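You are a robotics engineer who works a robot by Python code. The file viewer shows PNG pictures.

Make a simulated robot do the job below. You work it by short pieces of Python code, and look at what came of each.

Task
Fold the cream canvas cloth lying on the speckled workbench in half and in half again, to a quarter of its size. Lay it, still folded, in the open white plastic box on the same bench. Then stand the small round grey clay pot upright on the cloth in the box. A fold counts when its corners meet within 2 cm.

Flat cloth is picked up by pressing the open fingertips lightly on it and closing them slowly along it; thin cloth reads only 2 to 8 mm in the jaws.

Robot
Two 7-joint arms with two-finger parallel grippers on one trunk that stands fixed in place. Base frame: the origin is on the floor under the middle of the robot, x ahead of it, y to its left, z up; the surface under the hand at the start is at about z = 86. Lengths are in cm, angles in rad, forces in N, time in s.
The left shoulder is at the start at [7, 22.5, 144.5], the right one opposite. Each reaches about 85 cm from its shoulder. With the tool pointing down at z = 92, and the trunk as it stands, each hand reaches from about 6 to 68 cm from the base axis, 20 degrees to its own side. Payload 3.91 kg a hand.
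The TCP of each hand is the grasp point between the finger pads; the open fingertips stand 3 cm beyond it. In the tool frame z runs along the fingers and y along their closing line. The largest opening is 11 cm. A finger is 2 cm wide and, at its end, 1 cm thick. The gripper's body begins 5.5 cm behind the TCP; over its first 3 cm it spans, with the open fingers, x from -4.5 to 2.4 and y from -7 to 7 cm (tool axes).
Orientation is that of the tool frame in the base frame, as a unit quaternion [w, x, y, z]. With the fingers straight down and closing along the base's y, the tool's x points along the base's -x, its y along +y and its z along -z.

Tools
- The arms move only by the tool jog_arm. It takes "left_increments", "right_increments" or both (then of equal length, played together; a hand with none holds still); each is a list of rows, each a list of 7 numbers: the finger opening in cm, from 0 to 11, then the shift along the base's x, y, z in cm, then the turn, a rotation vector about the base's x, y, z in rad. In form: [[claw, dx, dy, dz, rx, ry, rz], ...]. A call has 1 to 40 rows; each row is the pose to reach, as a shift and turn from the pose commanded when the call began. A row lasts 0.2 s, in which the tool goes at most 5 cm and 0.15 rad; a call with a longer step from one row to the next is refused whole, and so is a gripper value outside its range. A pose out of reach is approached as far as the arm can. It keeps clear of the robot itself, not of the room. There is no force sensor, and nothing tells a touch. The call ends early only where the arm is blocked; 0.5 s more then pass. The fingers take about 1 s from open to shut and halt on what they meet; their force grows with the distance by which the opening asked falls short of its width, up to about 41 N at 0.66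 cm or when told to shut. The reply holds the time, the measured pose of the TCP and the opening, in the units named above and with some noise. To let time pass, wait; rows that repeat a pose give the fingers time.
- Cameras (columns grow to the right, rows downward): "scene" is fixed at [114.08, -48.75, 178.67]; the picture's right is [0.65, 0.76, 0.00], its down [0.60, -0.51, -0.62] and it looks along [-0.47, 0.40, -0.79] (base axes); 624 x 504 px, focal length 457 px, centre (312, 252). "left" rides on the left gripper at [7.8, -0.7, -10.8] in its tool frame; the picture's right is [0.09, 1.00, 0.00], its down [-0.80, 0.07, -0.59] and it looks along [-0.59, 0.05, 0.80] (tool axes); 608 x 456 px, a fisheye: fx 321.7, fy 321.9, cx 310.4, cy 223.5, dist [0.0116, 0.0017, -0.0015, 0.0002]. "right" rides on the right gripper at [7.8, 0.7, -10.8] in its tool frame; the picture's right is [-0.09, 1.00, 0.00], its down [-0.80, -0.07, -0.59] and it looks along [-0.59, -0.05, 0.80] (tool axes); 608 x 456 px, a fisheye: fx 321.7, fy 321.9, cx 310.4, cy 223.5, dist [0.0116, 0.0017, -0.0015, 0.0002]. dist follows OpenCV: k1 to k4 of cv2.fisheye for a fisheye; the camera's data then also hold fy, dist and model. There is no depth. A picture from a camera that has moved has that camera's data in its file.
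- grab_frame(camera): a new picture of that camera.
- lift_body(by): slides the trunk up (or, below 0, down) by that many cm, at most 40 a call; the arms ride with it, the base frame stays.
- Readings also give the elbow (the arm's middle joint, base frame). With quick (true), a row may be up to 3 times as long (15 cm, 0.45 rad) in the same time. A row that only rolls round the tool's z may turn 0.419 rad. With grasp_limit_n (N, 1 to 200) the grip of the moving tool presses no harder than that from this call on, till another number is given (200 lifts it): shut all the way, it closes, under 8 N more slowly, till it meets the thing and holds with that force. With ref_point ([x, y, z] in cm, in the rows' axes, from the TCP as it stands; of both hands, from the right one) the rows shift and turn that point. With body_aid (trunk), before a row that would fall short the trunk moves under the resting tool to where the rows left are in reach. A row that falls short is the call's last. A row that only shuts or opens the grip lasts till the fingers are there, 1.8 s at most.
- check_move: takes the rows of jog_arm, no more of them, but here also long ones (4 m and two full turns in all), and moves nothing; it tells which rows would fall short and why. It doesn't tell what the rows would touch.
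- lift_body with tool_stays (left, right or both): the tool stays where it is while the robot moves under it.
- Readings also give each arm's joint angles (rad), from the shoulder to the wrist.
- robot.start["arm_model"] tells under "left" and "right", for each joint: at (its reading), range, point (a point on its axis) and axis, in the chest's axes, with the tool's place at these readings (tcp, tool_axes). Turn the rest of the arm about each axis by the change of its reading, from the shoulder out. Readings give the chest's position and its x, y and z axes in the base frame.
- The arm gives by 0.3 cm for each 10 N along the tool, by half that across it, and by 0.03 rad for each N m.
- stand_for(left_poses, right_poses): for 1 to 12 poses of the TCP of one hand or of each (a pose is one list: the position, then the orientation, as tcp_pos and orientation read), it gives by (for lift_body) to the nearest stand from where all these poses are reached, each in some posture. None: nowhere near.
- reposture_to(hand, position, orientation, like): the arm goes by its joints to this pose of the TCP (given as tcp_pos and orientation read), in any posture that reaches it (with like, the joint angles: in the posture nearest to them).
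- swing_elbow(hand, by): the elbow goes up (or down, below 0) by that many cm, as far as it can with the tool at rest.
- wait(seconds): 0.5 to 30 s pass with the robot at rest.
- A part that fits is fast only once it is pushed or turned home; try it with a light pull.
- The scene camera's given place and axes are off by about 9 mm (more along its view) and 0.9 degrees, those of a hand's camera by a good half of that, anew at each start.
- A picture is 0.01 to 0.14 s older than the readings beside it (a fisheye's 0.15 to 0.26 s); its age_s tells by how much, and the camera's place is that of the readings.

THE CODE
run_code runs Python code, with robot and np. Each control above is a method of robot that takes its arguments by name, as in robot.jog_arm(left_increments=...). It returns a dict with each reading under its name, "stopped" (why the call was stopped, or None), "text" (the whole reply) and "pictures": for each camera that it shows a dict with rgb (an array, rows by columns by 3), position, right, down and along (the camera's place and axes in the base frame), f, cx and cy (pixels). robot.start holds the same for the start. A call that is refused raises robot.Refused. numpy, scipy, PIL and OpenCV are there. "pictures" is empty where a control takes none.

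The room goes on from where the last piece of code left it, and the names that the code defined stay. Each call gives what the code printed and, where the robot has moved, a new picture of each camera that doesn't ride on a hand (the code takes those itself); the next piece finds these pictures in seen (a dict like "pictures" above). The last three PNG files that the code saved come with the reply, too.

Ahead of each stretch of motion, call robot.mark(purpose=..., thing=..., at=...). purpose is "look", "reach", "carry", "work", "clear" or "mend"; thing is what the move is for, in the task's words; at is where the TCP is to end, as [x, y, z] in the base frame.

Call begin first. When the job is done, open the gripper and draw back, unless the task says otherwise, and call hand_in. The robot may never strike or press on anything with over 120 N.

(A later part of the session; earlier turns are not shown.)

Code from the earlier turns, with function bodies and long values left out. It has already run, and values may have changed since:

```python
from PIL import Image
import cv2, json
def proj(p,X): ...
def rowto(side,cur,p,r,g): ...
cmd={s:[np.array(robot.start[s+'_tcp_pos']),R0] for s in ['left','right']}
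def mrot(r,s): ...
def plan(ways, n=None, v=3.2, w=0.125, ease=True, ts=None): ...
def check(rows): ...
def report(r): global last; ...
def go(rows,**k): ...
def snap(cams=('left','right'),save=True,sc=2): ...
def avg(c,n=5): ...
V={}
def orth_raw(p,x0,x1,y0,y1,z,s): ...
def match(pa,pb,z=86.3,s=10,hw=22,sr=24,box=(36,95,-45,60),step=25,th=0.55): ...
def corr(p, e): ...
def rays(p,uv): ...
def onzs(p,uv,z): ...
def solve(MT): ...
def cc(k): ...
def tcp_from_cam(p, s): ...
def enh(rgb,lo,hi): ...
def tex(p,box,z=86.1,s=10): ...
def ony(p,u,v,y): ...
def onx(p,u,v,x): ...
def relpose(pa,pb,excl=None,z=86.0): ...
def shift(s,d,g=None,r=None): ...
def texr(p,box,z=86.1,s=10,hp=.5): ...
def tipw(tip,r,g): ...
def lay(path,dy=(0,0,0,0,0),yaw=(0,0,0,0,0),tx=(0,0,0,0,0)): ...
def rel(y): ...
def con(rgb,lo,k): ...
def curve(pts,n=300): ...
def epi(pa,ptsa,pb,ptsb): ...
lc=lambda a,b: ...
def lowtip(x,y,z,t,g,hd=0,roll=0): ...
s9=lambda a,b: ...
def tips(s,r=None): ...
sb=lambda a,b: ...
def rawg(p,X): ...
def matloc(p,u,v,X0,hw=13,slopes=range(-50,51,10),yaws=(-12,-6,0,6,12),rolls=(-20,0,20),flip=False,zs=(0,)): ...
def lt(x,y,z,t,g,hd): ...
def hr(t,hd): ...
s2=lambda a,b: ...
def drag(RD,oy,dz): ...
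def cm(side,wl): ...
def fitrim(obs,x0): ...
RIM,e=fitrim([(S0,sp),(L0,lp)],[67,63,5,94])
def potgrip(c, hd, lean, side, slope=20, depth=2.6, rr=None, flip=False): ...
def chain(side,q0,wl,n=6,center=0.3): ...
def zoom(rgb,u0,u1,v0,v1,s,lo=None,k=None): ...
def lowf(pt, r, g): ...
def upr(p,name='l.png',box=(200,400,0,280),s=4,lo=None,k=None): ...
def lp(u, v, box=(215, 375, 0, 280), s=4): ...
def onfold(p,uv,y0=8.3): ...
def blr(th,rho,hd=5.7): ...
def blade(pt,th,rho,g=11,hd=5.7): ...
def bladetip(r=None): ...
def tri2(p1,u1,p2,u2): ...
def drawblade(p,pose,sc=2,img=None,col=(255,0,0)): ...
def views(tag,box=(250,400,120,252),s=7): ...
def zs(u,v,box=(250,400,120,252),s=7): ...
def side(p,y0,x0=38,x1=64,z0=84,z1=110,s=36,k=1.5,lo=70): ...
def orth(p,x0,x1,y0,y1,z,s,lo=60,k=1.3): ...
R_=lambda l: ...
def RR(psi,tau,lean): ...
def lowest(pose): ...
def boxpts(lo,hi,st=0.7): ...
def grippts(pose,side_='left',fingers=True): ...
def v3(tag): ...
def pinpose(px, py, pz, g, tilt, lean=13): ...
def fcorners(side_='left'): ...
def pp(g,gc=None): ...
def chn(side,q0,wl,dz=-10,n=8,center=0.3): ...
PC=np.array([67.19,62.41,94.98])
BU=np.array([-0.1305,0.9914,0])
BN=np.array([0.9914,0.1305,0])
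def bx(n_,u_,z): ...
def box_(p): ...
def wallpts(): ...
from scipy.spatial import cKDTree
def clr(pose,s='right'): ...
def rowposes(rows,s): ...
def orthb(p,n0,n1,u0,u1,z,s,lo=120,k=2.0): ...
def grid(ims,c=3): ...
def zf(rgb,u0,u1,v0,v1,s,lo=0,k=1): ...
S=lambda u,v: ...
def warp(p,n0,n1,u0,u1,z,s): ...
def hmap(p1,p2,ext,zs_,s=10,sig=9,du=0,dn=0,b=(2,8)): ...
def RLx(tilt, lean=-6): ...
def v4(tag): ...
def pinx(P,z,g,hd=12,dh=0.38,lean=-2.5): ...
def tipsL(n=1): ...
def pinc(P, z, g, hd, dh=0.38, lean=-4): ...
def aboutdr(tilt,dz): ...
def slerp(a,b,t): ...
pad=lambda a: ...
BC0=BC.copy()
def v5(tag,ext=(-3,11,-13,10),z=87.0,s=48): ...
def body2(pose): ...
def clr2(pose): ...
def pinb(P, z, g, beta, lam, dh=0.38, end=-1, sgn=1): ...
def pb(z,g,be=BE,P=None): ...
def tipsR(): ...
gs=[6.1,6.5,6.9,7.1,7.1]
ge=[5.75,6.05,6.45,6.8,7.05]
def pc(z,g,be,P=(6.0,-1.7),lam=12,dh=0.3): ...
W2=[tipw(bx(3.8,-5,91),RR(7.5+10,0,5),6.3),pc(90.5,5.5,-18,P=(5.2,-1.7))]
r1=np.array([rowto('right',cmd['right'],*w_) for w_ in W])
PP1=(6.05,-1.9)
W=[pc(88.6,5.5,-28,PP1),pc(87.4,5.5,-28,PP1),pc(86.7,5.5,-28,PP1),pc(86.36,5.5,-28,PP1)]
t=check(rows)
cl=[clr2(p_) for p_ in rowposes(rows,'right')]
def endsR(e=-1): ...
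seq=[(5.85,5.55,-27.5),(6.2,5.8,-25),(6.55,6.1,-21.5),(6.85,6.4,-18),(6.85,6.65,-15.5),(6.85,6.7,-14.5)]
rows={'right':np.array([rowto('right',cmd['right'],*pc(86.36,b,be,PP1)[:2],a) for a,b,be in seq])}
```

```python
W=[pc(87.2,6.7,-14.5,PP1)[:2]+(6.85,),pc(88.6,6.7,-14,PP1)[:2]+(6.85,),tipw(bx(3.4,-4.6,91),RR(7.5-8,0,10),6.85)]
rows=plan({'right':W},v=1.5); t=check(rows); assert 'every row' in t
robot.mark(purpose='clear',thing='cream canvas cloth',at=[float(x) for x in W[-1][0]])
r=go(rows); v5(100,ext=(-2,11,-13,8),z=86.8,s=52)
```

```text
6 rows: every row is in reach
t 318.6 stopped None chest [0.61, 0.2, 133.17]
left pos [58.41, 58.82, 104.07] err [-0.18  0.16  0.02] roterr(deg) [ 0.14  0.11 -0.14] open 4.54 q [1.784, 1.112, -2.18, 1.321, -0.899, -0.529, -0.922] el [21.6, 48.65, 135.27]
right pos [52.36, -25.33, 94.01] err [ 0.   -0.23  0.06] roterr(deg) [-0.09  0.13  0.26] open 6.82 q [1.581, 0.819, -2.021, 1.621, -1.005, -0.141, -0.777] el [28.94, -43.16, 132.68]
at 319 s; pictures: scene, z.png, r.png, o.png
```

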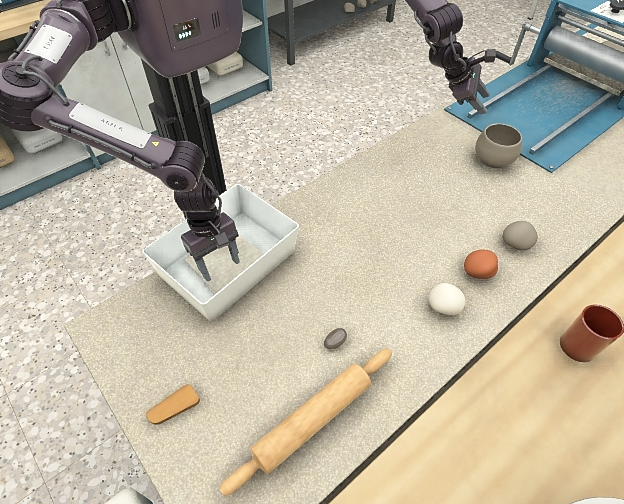

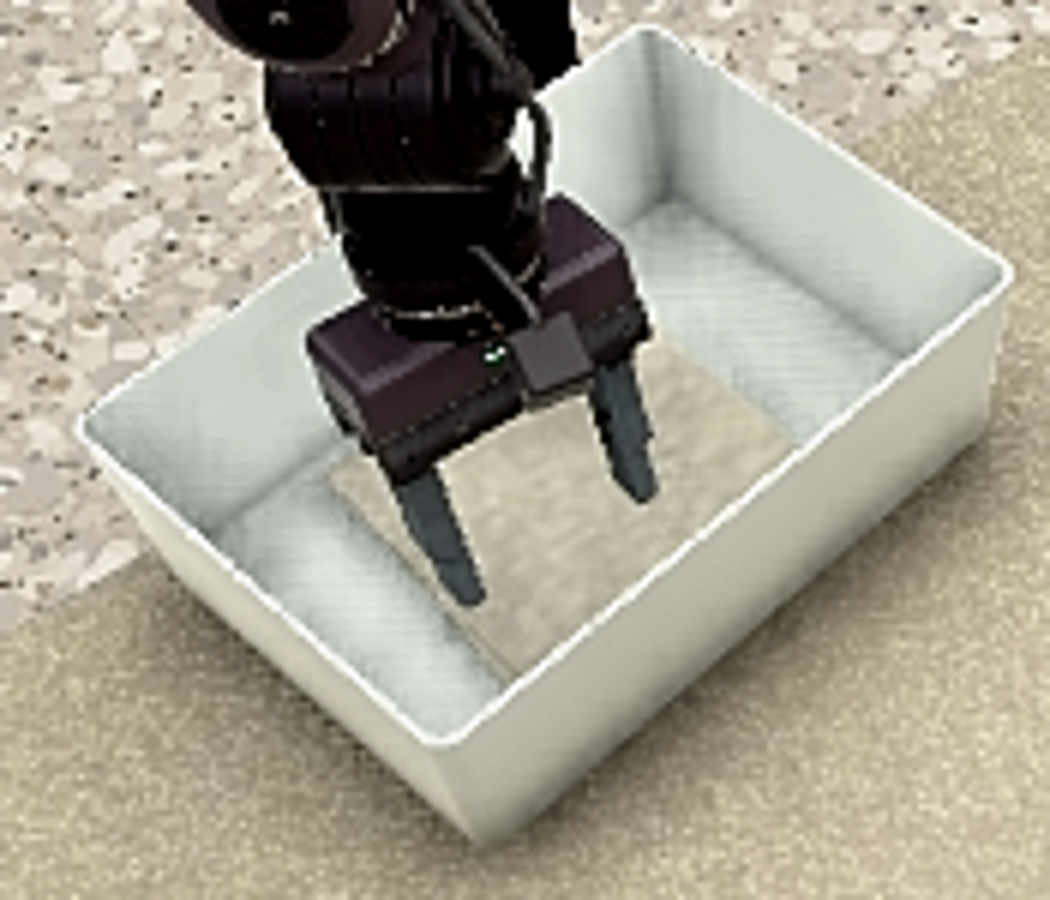

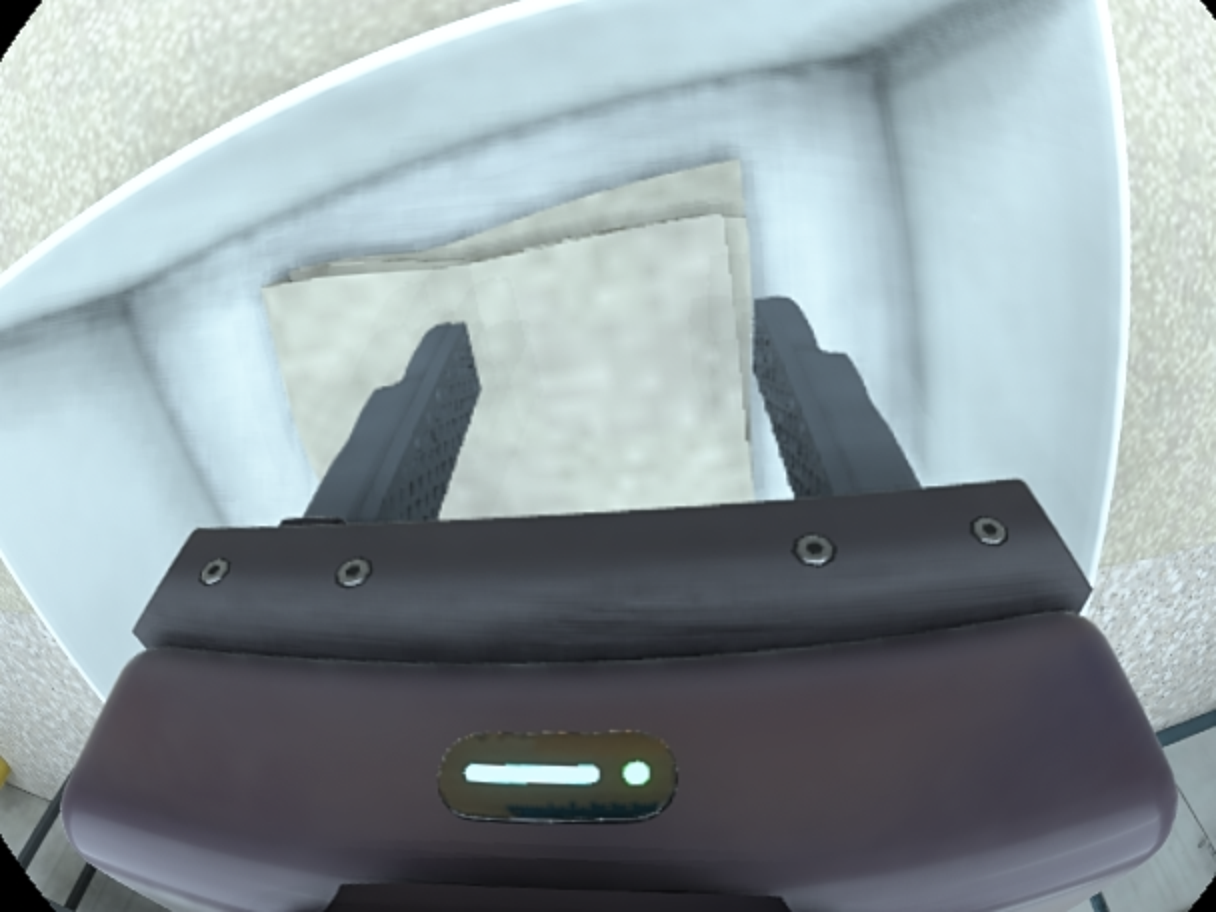

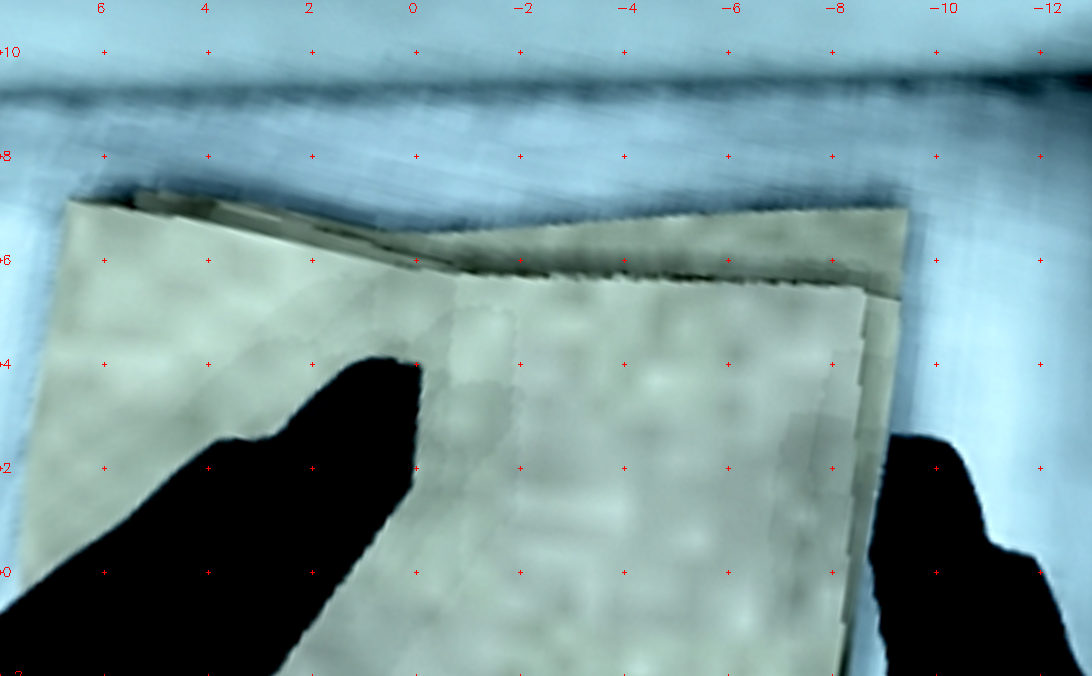

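```python
V[100,'right']=avg('right',40); p=cc((100,'right'))
Image.fromarray(zf(p['rgb'],345,385,72,117,22,150,2.6)).save('r.png')
Image.fromarray(orthb(p,3.5,8.2,-11,-6.2,86.85,190,lo=140,k=2.4)).save('o.png')
print(box_(np.array(p['position'])))
```

```text
[  8.    -6.56 106.22]
at 319 s; pictures: r.png, o.png
```

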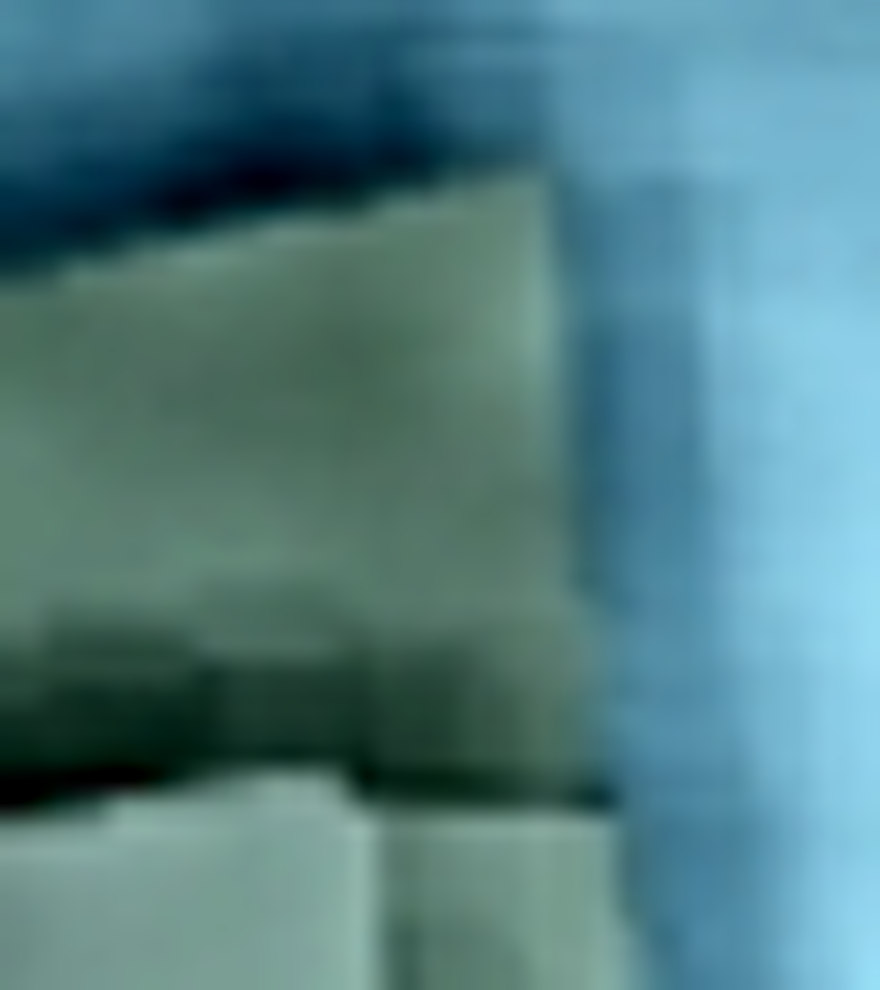

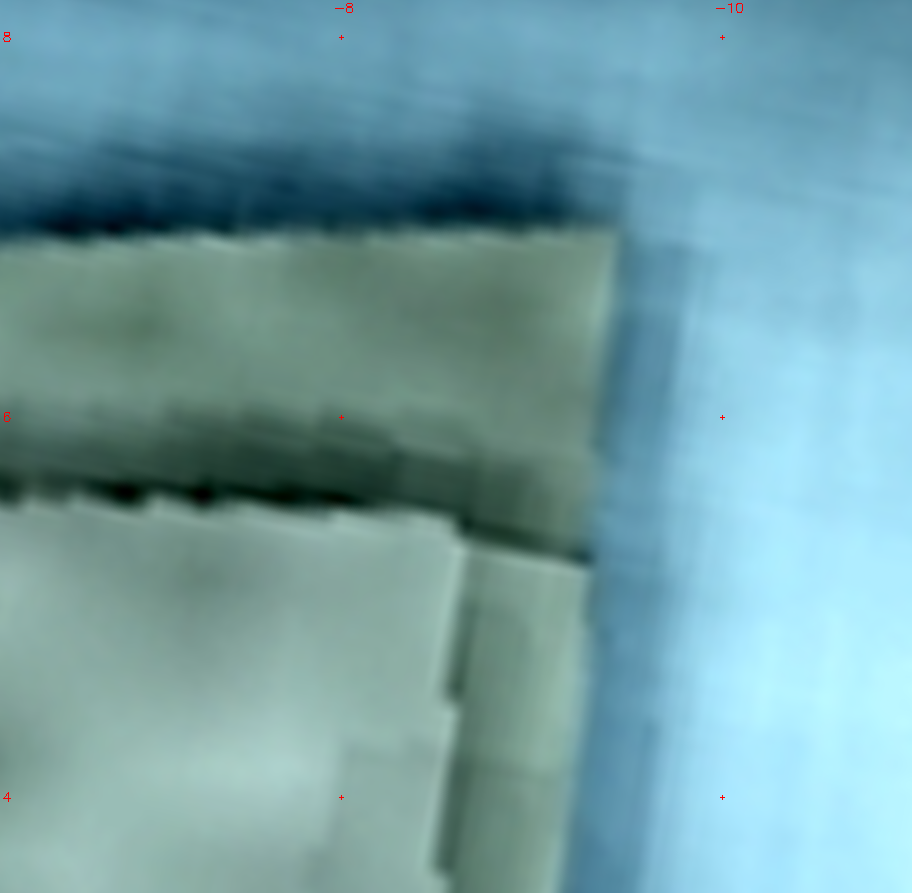

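```python
RP=RR(7.5+3,0,6)
W=[tipw(bx(2.2,-7.0,91.4),RR(7.5-2,0,8),6.85),tipw(bx(1.4,-9.3,91.3),RP,6.85),tipw(bx(1.7,-12.3,91.3),RP,6.85),tipw(bx(2.05,-15.3,91.3),RP,6.85)]
rows=plan({'right':W},ts=[2,2.2,3,3]); t=check(rows); assert 'every row' in t
print([round(float(body2(p_)[:,2][np.abs((body2(p_)-p_[0])@p_[1].apply([0,0,1]))>5.4].min()),1) for p_ in rowposes(rows,'right')[::3]])
robot.mark(purpose='mend',thing='white plastic box',at=[float(x) for x in W[-1][0]])
r=go(rows)
BC=BC0.copy()
V[101,'right']=avg('right',16); V[101,'scene']=avg('scene',20)
Image.fromarray(np.hstack([orthb(cc((69,'scene')),-14,14,-18,20,96.2,18,lo=0,k=1),orthb(cc((101,'scene')),-14,14,-18,20,96.2,18,lo=0,k=1)])).save('z.png')
Image.fromarray(orthb(cc((101,'right')),-2,11,-13,8,86.85,52)).save('o.png')
```

```text
13 rows: every row is in reach
[98.7, 99.2, 99.3, 99.3, 99.3]
t 321.6 stopped None chest [0.61, 0.16, 133.13]
left pos [58.41, 58.8, 104.09] err [-0.18  0.14  0.04] roterr(deg) [ 0.14  0.11 -0.14] open 4.54 q [1.784, 1.112, -2.18, 1.323, -0.899, -0.529, -0.922] el [21.6, 48.65, 135.27]
right pos [52.64, -35.93, 94.28] err [ 0.01  0.01 -0.  ] roterr(deg) [-0.21 -0.01  0.07] open 6.8 q [1.646, 0.955, -2.114, 1.468, -0.993, 0.051, -1.227] el [25.69, -46.08, 133.55]
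at 322 s; pictures: scene, z.png, o.png
```

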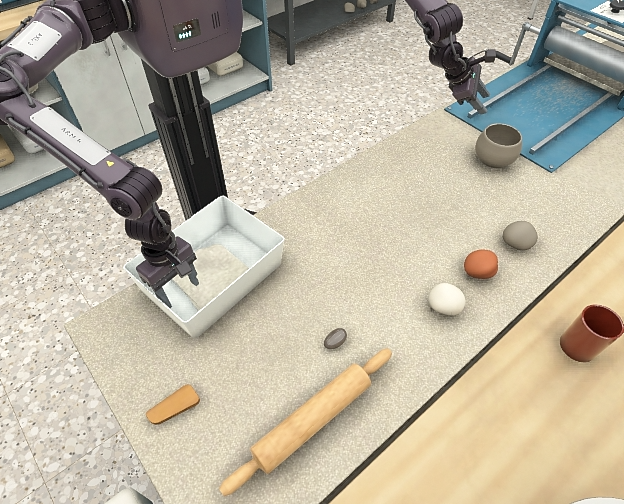

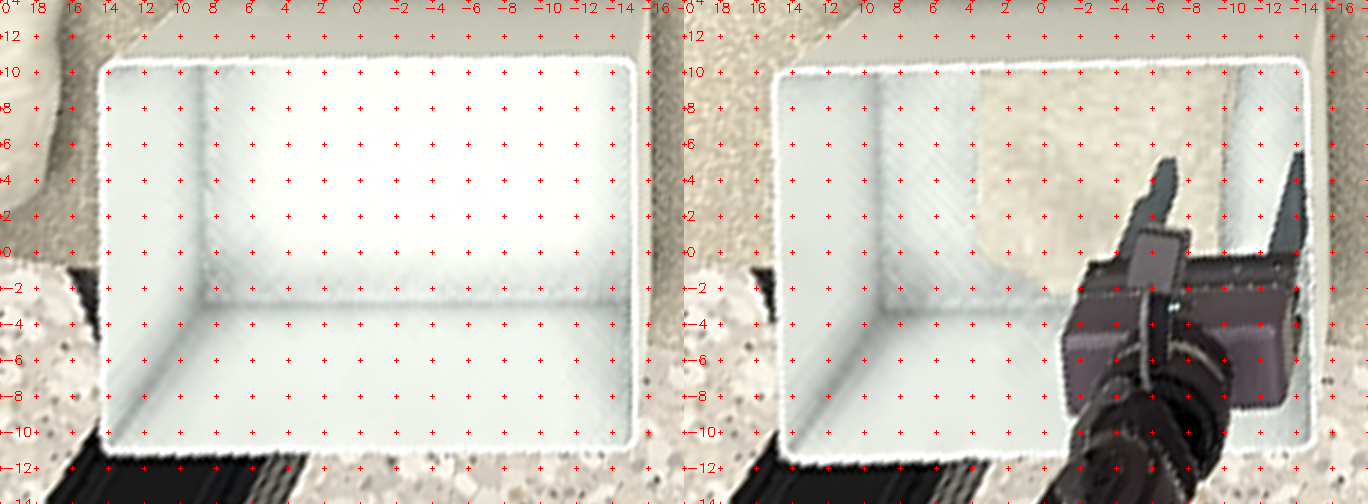

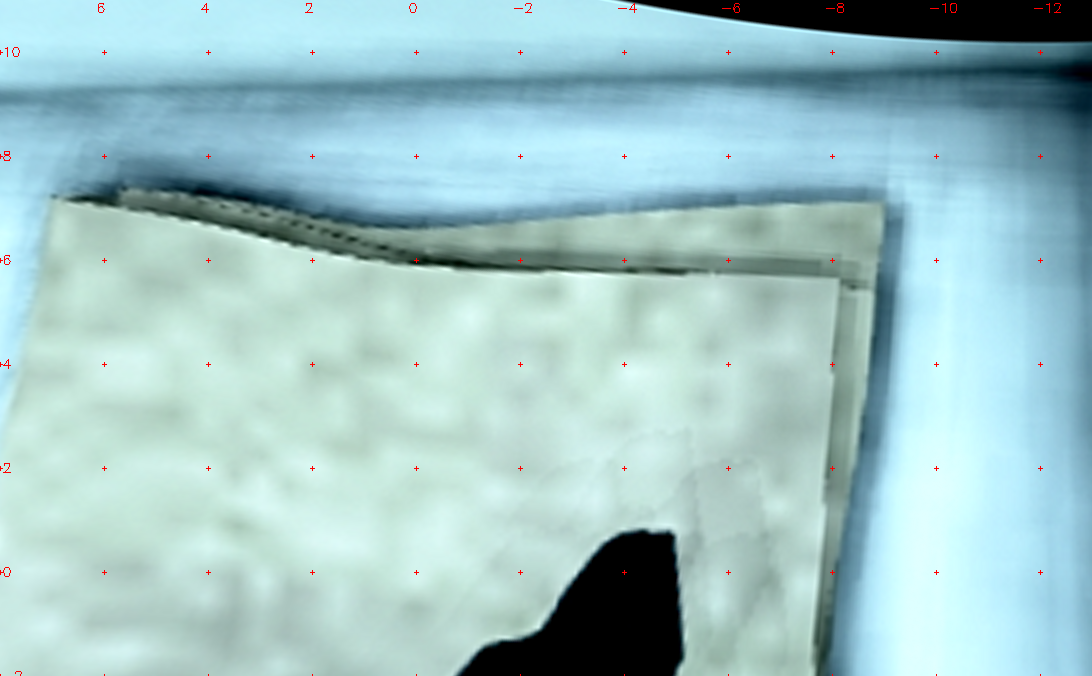

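```python
BC=BC0+0.55*BU-0.25*BN; BOXT=cKDTree(wallpts())
V[101,'left']=avg('left',16); pl=cc((101,'left')); ps=cc((101,'scene'))
th=np.linspace(0,2*np.pi,60)
def ring(c,r_,z): return np.stack([c[0]+r_*np.cos(th),c[1]+r_*np.sin(th),np.full_like(th,z)],1)
def over(p,box,s,rings):
    im=zf(p['rgb'],*box,s).copy()
    for R_,col in rings:
        for q_ in proj(p,R_): cv2.circle(im,(int((q_[0]+.5-box[0])*s),int((q_[1]+.5-box[2])*s)),2,col,-1)
    return im
rg=[(ring(RIM,RIM[2],RIM[3]),(255,0,0)),(ring(RIM,6.3,90.8),(0,200,0)),(ring(RIM,3.7,86.0),(0,0,255))]
Image.fromarray(over(pl,(295,485,20,215),5,rg)).save('l.png')
Image.fromarray(np.hstack([over(ps,(465,535,112,178),9,rg),over(cc((78,'right')),(60,130,46,112),9,rg)])).save('z.png')
```

```text
at 322 s; pictures: l.png, z.png
```

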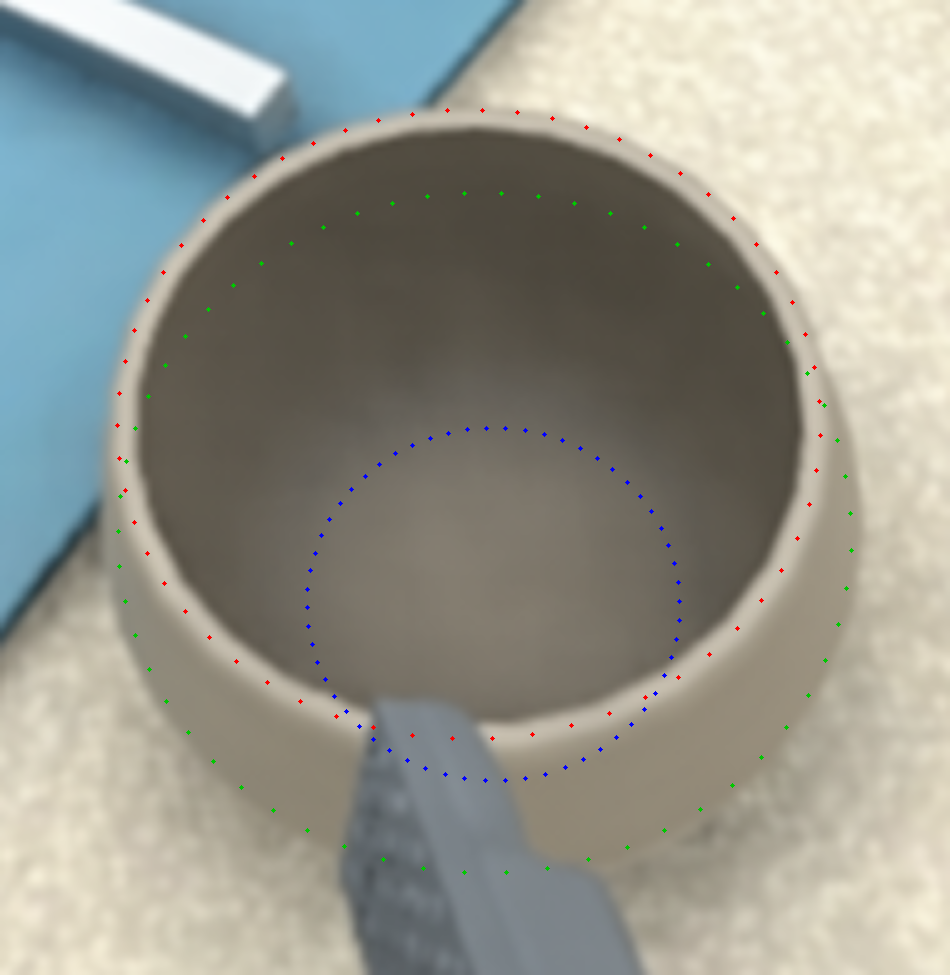

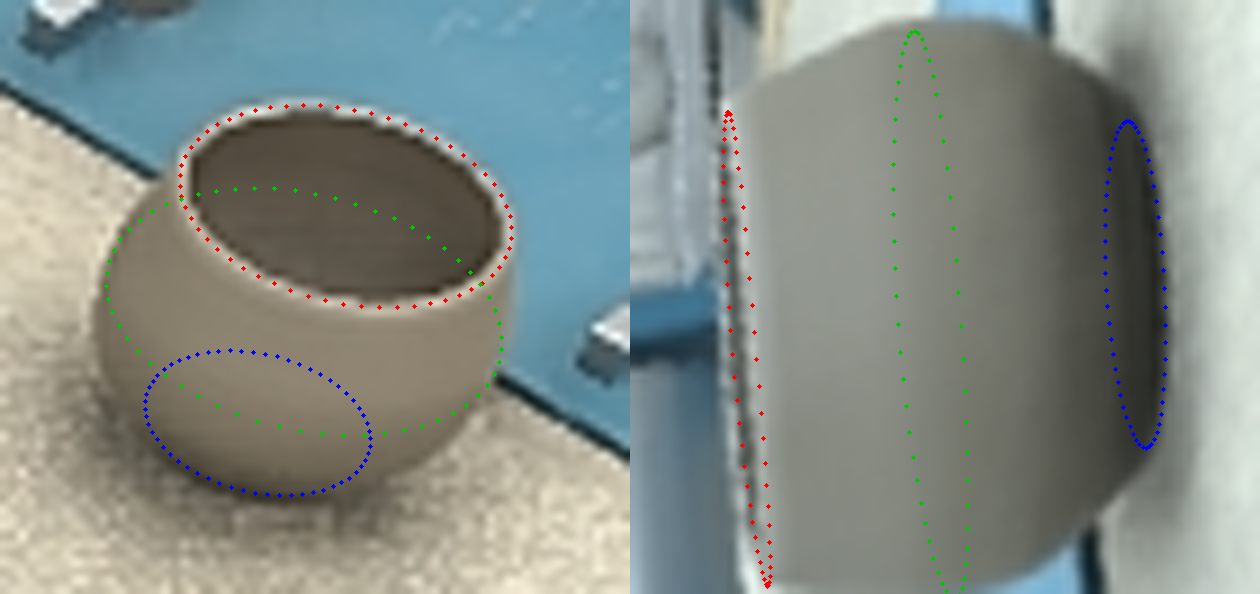

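```python
prof=np.array([[5.4,95.0],[5.8,94],[6.15,93],[6.42,92],[6.55,91],[6.55,90],[6.35,89],[5.85,88],[5.05,87],[3.9,86]])
def potcloud(c,dz=0):
    zz=np.arange(86,95.01,.25); ro=np.interp(zz,prof[::-1,1],prof[::-1,0]); a=np.linspace(0,2*np.pi,140)
    return np.vstack([np.stack([c[0]+r_*np.cos(a),c[1]+r_*np.sin(a),np.full_like(a,z+dz)],1) for z,r0 in zip(zz,ro) for r_ in(r0,r0-.52)])
PT=cKDTree(potcloud(PC))
for g in(3,3.6,4.5):
    pk=potgrip(PC,35,40,1); zt=pk[1].apply([0,0,1])
    print(g,[round(float(PT.query(grippts((pk[0]-d*zt,pk[1],g)))[0].min()),2) for d in(6,4,3,2,1,0)])
PPl=np.array([50.35,-27.5,95.95])
for hp in(-35,-45,-55,-65):
    pl_=potgrip(PPl,hp,40,1); zt_=pl_[1].apply([0,0,1])
    o=chn('left',last['left_joint angles'],[pk,potgrip([62,15,108],(35+hp)/2,40,1),(pl_[0]+[0,0,13],pl_[1]),pl_],dz=-10.5,n=5)
    print(hp,'box clear',[round(float(BOXT.query(grippts((pl_[0]-d*zt_,pl_[1],3.6)))[0].min()),2) for d in(0,2,5,8)],'err',[round(a[1],2) for a in o],'marg',[round(a[5],2) for a in o],o[-1][0],o[-1][3])
print('pot-box',BOXT.query(potcloud(PPl,0.95))[0].min())
```

```text
3 [0.67, 0.32, 0.32, 0.32, 0.32, 0.32]
3.6 [0.69, 0.48, 0.48, 0.48, 0.48, 0.48]
4.5 [0.7, 0.7, 0.7, 0.7, 0.7, 0.7]
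-35 box clear [2.95, 3.0, 3.29, 5.22] err [np.float64(0.0), np.float64(0.0), np.float64(0.0), np.float64(0.0)] marg [np.float64(0.34), np.float64(0.18), np.float64(0.05), np.float64(0.14)] [ 1.03 -0.26 -1.58  1.01 -0.56 -1.03 -1.7 ] [ 31.45  12.82 119.39]
-45 box clear [2.19, 3.49, 3.69, 5.19] err [np.float64(0.0), np.float64(0.0), np.float64(0.0), np.float64(0.0)] marg [np.float64(0.34), np.float64(0.28), np.float64(0.16), np.float64(0.19)] [ 1.08 -0.21 -1.63  1.04 -0.53 -0.87 -1.8 ] [ 32.43  14.22 120.24]
-55 box clear [1.68, 2.83, 4.39, 5.42] err [np.float64(0.0), np.float64(0.0), np.float64(0.0), np.float64(0.0)] marg [np.float64(0.34), np.float64(0.39), np.float64(0.24), np.float64(0.23)] [ 1.11 -0.18 -1.64  1.04 -0.5  -0.7  -1.94] [ 33.02  15.21 120.79]
-65 box clear [1.37, 2.35, 3.93, 6.06] err [np.float64(0.0), np.float64(0.0), np.float64(0.0), np.float64(0.0)] marg [np.float64(0.34), np.float64(0.49), np.float64(0.28), np.float64(0.24)] [ 1.14 -0.16 -1.66  1.   -0.49 -0.52 -2.06] [ 33.45  15.55 121.5 ]
pot-box 3.188229922066748
at 322 s; pictures: none, as the robot has not moved
```

```python
Hh=np.array([np.cos(np.radians(35)),np.sin(np.radians(35)),0])
for lean in(36,40):
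  for off in(0,0.4,0.8):
    pk=potgrip(PC,35,lean,1); zt=pk[1].apply([0,0,1])
    print(lean,off,[round(min(float(PT.query(grippts((pk[0]+off*Hh-d*zt,pk[1],g)))[0].min()) for d in(6,4,2,0)),2) for g in(4,4.5,5,5.5)])
pk=potgrip(PC,35,38,1); pk=(pk[0]+0.45*Hh,pk[1]); zt=pk[1].apply([0,0,1])
WLp=[(pk[0]-7*zt,pk[1],4.7),(pk[0]-3*zt,pk[1],4.7),(pk[0],pk[1],4.7)]
t0=np.mean(tips('right'),0); b0=box_(t0); print(b0)
WRp=[tipw(bx(b0[0],b0[1]+0.9,93),RP,6.85),tipw(bx(b0[0]-0.3,b0[1]+0.3,100),RR(9,0,10),6.85),tipw(bx(0.5,-15,105),RR(7.5,-4,15),6.85),tipw(bx(0,-22.5,106.5),RR(7.5,-8,18),6.85)]
rr_=plan({'right':WRp},v=3.0)['right']; rl=plan({'left':WLp},n=len(rr_),ts=[2,2,2.6])['left']
rows={'left':rl,'right':rr_}; t=check(rows)
print([round(float(PT.query(grippts(p_))[0].min()),2) for p_ in rowposes(rows,'left')]); print([round(float(BOXT.query(grippts(p_,'right'))[0].min()),2) for p_ in rowposes(rows,'right')])
```

```text
36 0 [0.79, 0.91, 0.91, 0.91]
36 0.4 [0.66, 0.66, 0.66, 0.66]
36 0.8 [0.46, 0.46, 0.46, 0.46]
40 0 [0.57, 0.7, 0.7, 0.7]
40 0.4 [0.46, 0.46, 0.46, 0.46]
40 0.8 [0.2, 0.2, 0.2, 0.2]
[  1.66 -10.1   91.3 ]
11 rows: every row is in reach
[4.78, 3.1, 1.73, 1.23, 1.18, 1.16, 1.16, 1.16, 1.12, 0.68, 0.53]
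[0.28, 0.92, 1.13, 3.28, 5.29, 7.25, 9.03, 9.52, 10.21, 10.76, 11.04]
at 322 s; pictures: scene
```

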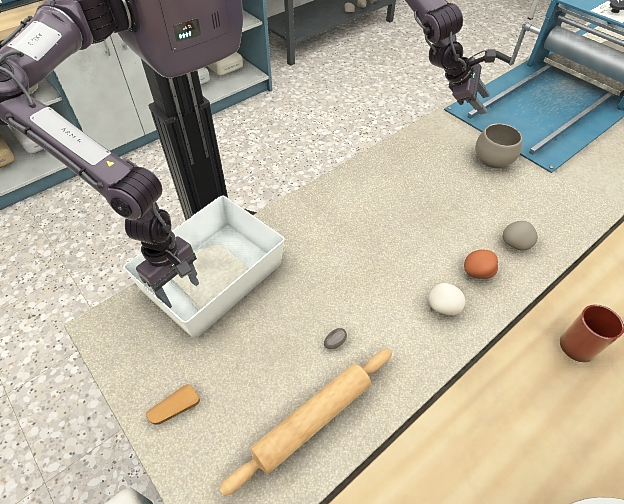

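```python
LEAN=38; DEP=2.4
pk=potgrip(PC,35,LEAN,1,depth=DEP); zt=pk[1].apply([0,0,1])
WLp=[(pk[0]-7*zt,pk[1],4.7),(pk[0]-3*zt,pk[1],4.7),(pk[0],pk[1],4.7)]
rl=plan({'left':WLp},n=len(rr_),ts=[2,2,2.6])['left']
rows={'left':rl,'right':rr_}; t=check(rows)
cl=[round(float(PT.query(grippts(p_))[0].min()),2) for p_ in rowposes(rows,'left')]; print(cl)
assert 'every row' in t and min(cl)>0.8
robot.mark(purpose='reach',thing='small round grey clay pot',at=[float(x) for x in pk[0]])
r=go(rows)
V[102,'left']=avg('left',6); V[102,'right']=avg('right',24); V[102,'scene']=avg('scene',12)
Image.fromarray(V[102,'left']['rgb']).resize((1216,912),Image.BICUBIC).save('l.png')
Image.fromarray(V[102,'right']['rgb']).resize((1216,912),Image.BICUBIC).save('r.png')
zoom(V[102,'scene']['rgb'],440,550,75,180,8).save('z.png')
```

```text
11 rows: every row is in reach
[4.86, 3.27, 1.83, 1.11, 0.93, 0.89, 0.89, 0.89, 0.9, 0.91, 0.9]
t 325.0 stopped None chest [0.57, -0.03, 133.76]
left pos [63.26, 66.21, 95.37] err [-0.22  0.09  0.42] roterr(deg) [-0.    0.23 -0.2 ] open 4.77 q [1.346, 0.73, -2.152, 0.478, -0.632, -0.103, -1.038] el [29.74, 41.13, 127.53]
right pos [52.04, -49.02, 109.42] err [-0.01 -0.11  0.09] roterr(deg) [-0.23  0.01  0.02] open 6.82 q [1.897, 1.356, -1.948, 1.424, -1.208, 0.225, -1.576] el [14.89, -51.52, 135.77]
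at 325 s; pictures: scene, l.png, r.png, z.png
```

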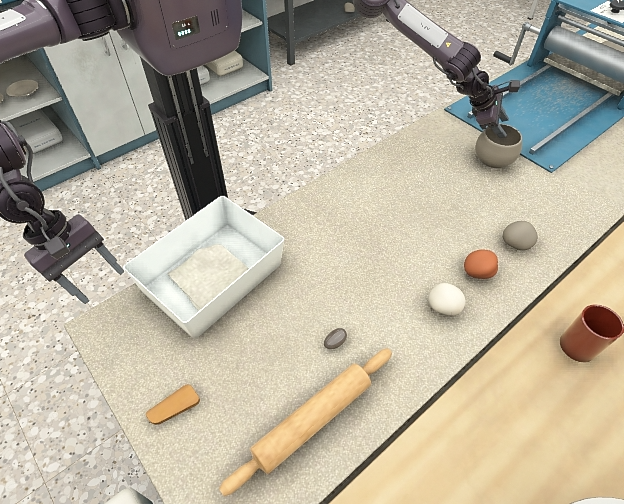

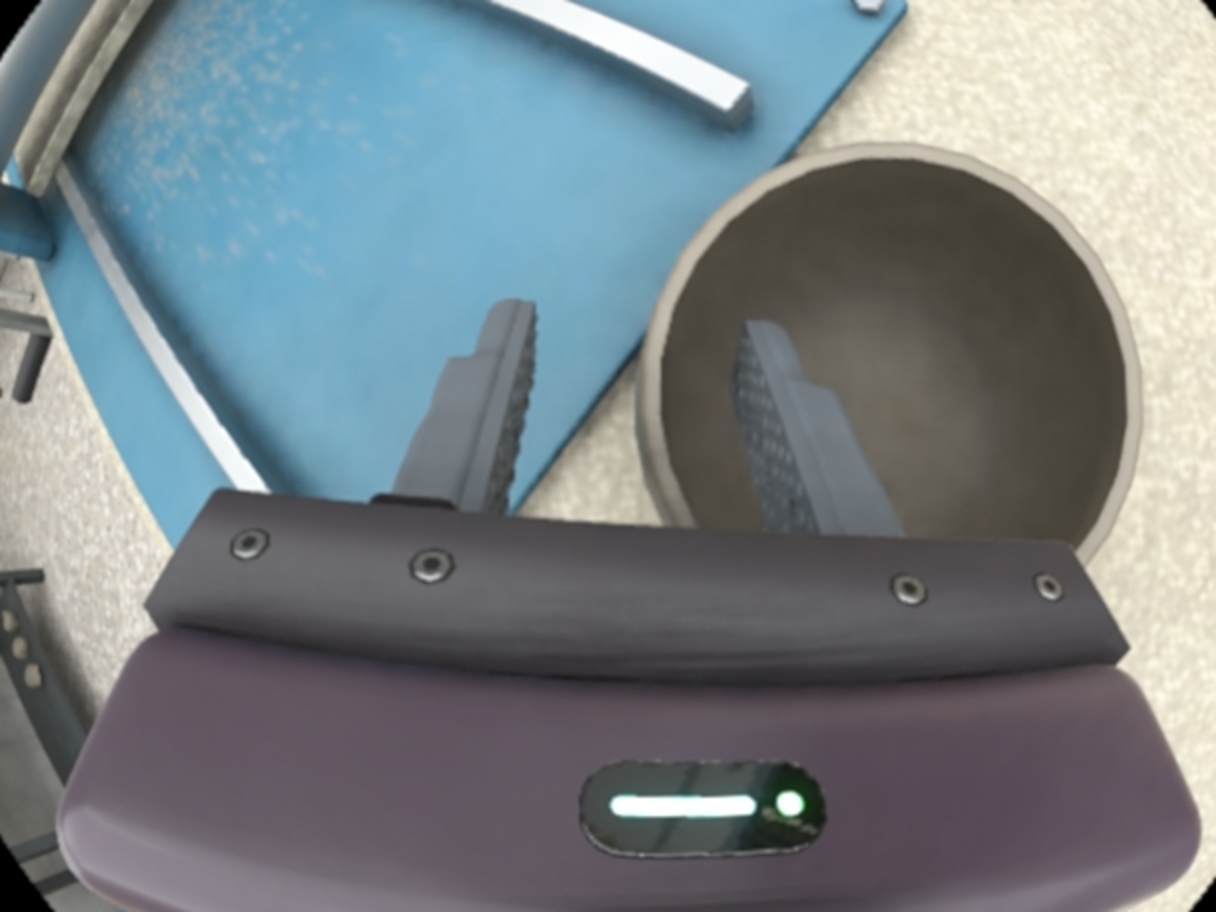

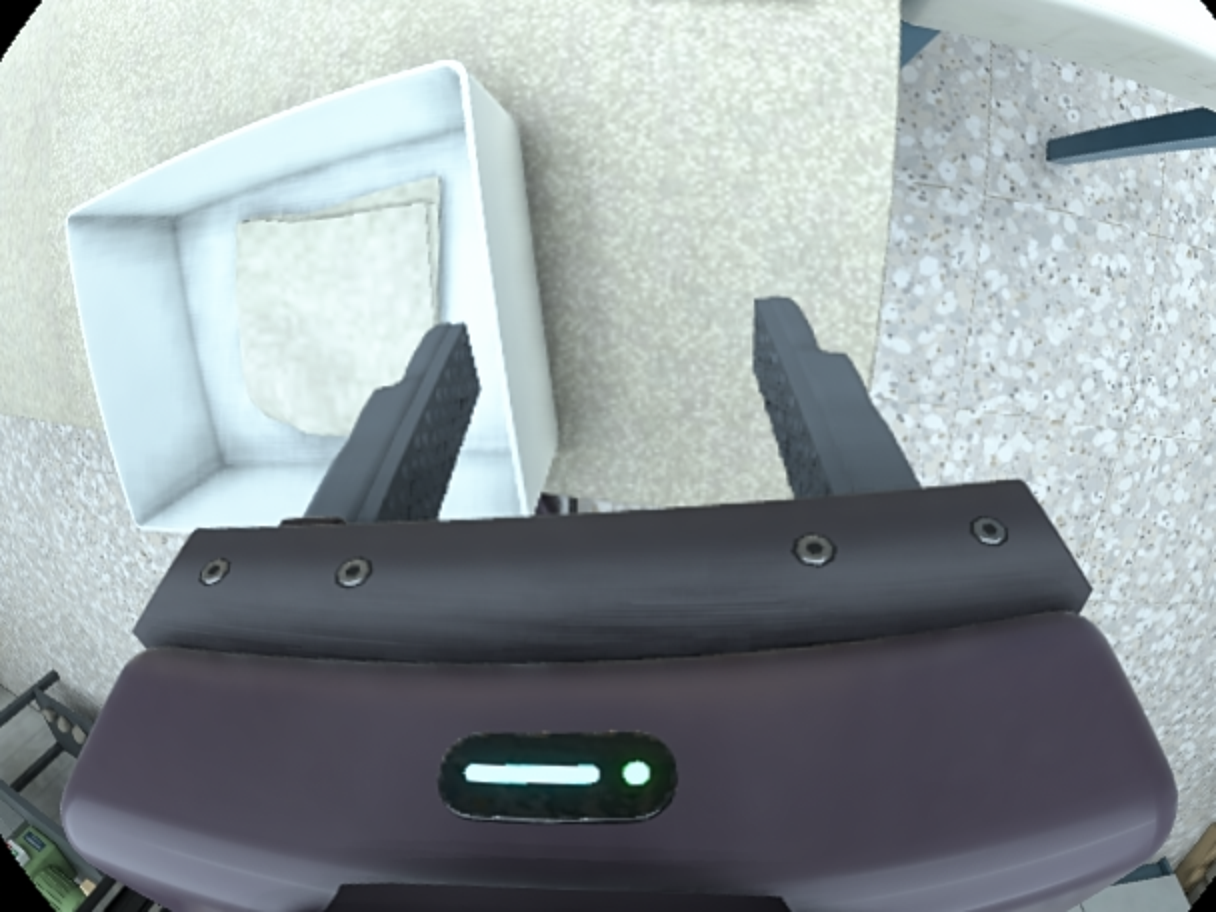

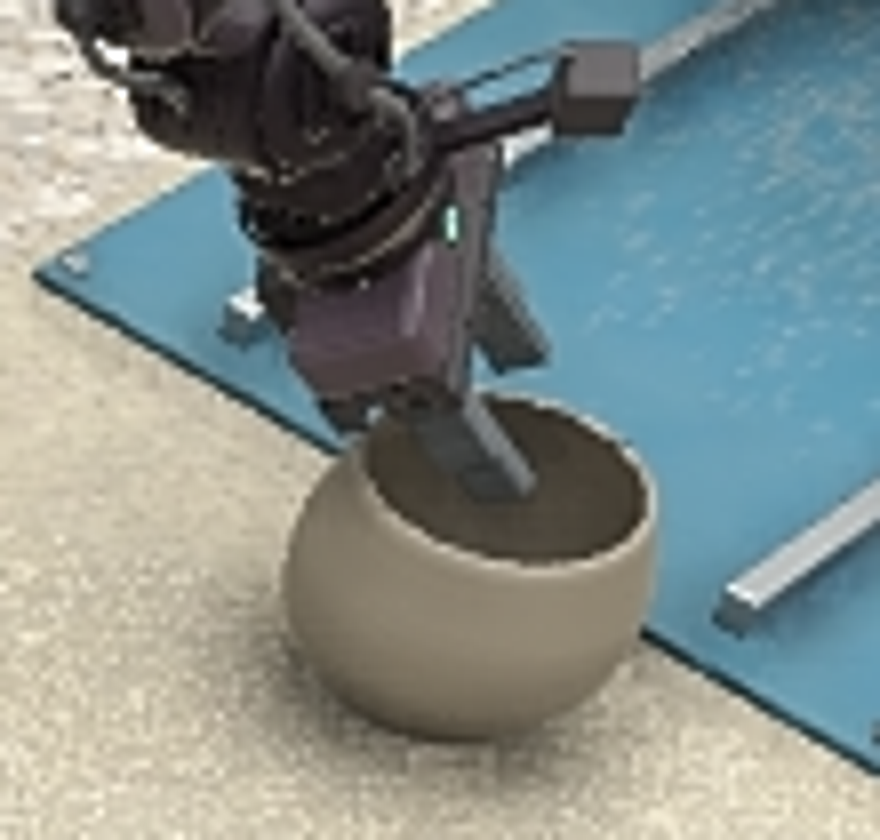

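```python
from PIL import Image
V[103,'left']=avg('left',4); V[103,'scene']=avg('scene',4)
Image.fromarray(V[103,'left']['rgb']).resize((1216,912),Image.LANCZOS).save('a.png')
p=V[103,'scene']
Image.fromarray(p['rgb']).resize((1248,1008),Image.LANCZOS).save('b.png')
print(pk[0],pk[1].as_matrix(),RIM,prof)
```

```text
[63.48 66.12 94.95] [[ 0.77  0.54  0.35]
 [ 0.28 -0.77  0.57]
 [ 0.58 -0.34 -0.74]] [67.19 62.41  5.16 94.98] [[ 5.4  95.  ]
 [ 5.8  94.  ]
 [ 6.15 93.  ]
 [ 6.42 92.  ]
 [ 6.55 91.  ]
 [ 6.55 90.  ]
 [ 6.35 89.  ]
 [ 5.85 88.  ]
 [ 5.05 87.  ]
 [ 3.9  86.  ]]
at 325 s; pictures: a.png, b.png
```

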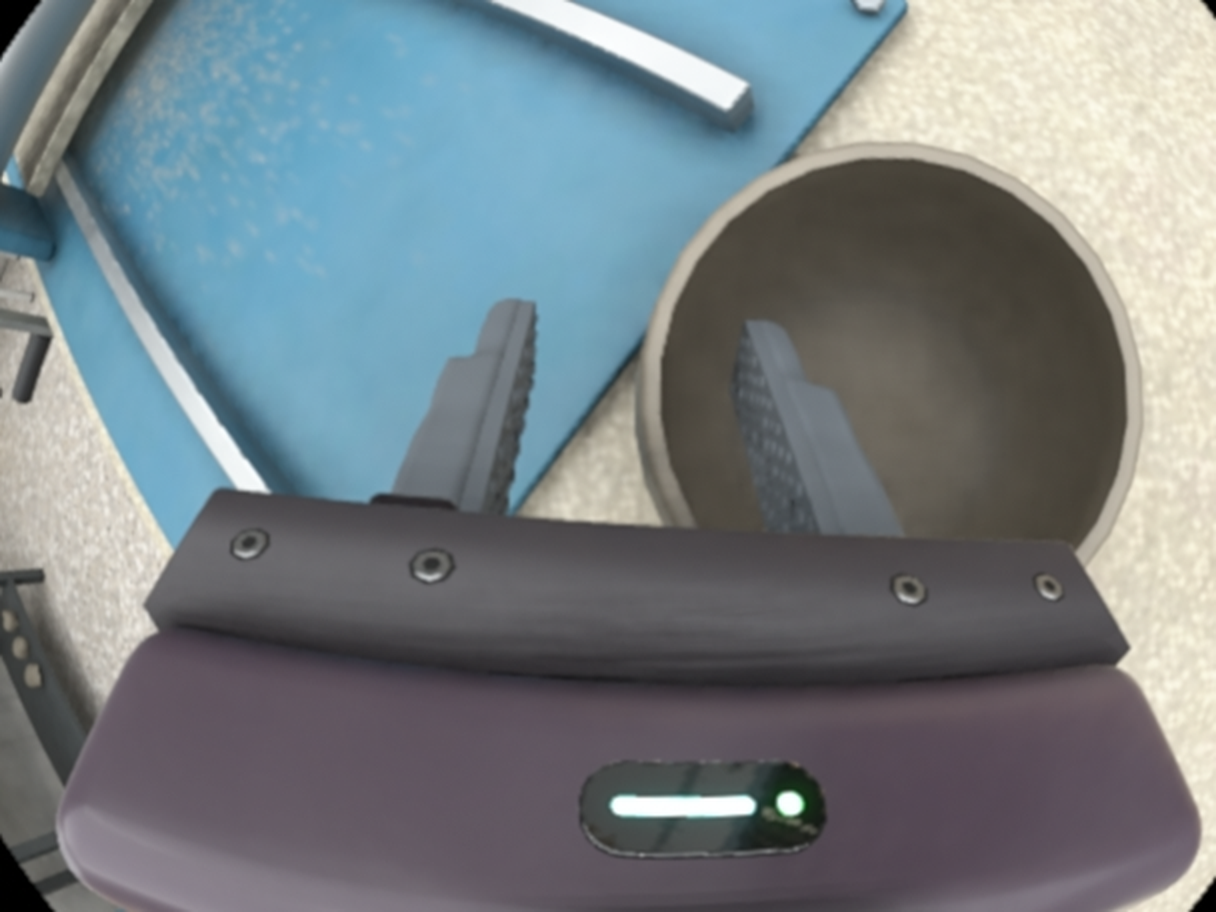

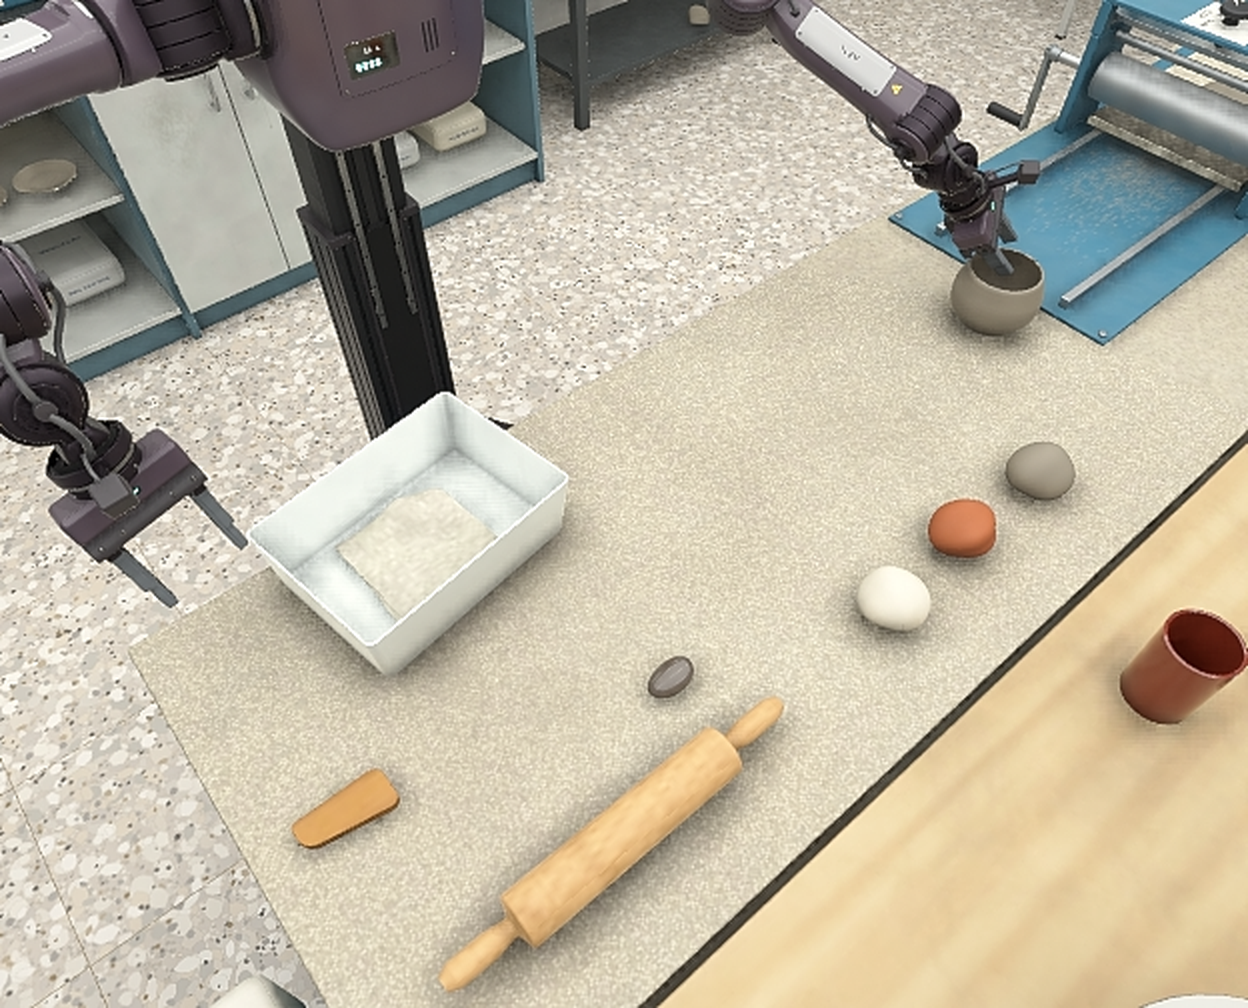

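```python
from scipy.spatial import cKDTree
mp=np.array(last['left_tcp_pos']); mr=mrot(last,'left')
T_=cKDTree(potcloud(PC))
for nm,pose in (('meas',(mp,mr,4.75)),('cmd',(pk[0],pk[1],4.7))):
    g=grippts(pose); d,i=T_.query(g); k=np.argmin(d); print(nm,d.min(),g[k],pose[1].inv().apply(g[k]-pose[0]))
print(np.degrees((mr*cmd['left'][1].inv()).as_rotvec()))
p=V[103,'left']
pp=cc((103,'left'))
im=over(pp,(0,608,0,456),2,[(ring(PC,5.42,94.98),(255,0,0)),(ring(PC,4.9,94.98),(0,255,0))])
Image.fromarray(im).save('a.png')
# wall in tool frame
pc=potcloud(PC); tl=mr.inv().apply(pc-mp); m=(np.abs(tl[:,0])<1)&(tl[:,2]<3)&(np.abs(tl[:,1])<3)
print(tl[m][:,1].min(),tl[m][:,1].max(),tl[m][:,2].min())
for x in(-1,0,1):
    m=(np.abs(tl[:,0]-x)<.15)&(tl[:,2]<3)&(np.abs(tl[:,1])<3); print(x,tl[m][:,1].min(),tl[m][:,1].max(),tl[m][:,2].min())
```

```text
meas 0.8461808948263627 [63.24 63.24 95.09] [-1.    2.38 -1.5 ]
cmd 0.8978480926161253 [63.11 62.6  95.42] [-1.    2.35 -2.5 ]
[-0.    0.23 -0.2 ]
0.06039208841693265 1.1190521109267908 -0.7675929403732362
-1 0.07998291008669227 1.220625624065592 -0.9148114350075698
0 0.06039208841693265 0.68910930703676 0.1153003783304282
1 0.10836742049609684 0.7534964757270515 0.9509319443587556
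at 325 s; pictures: a.png
```

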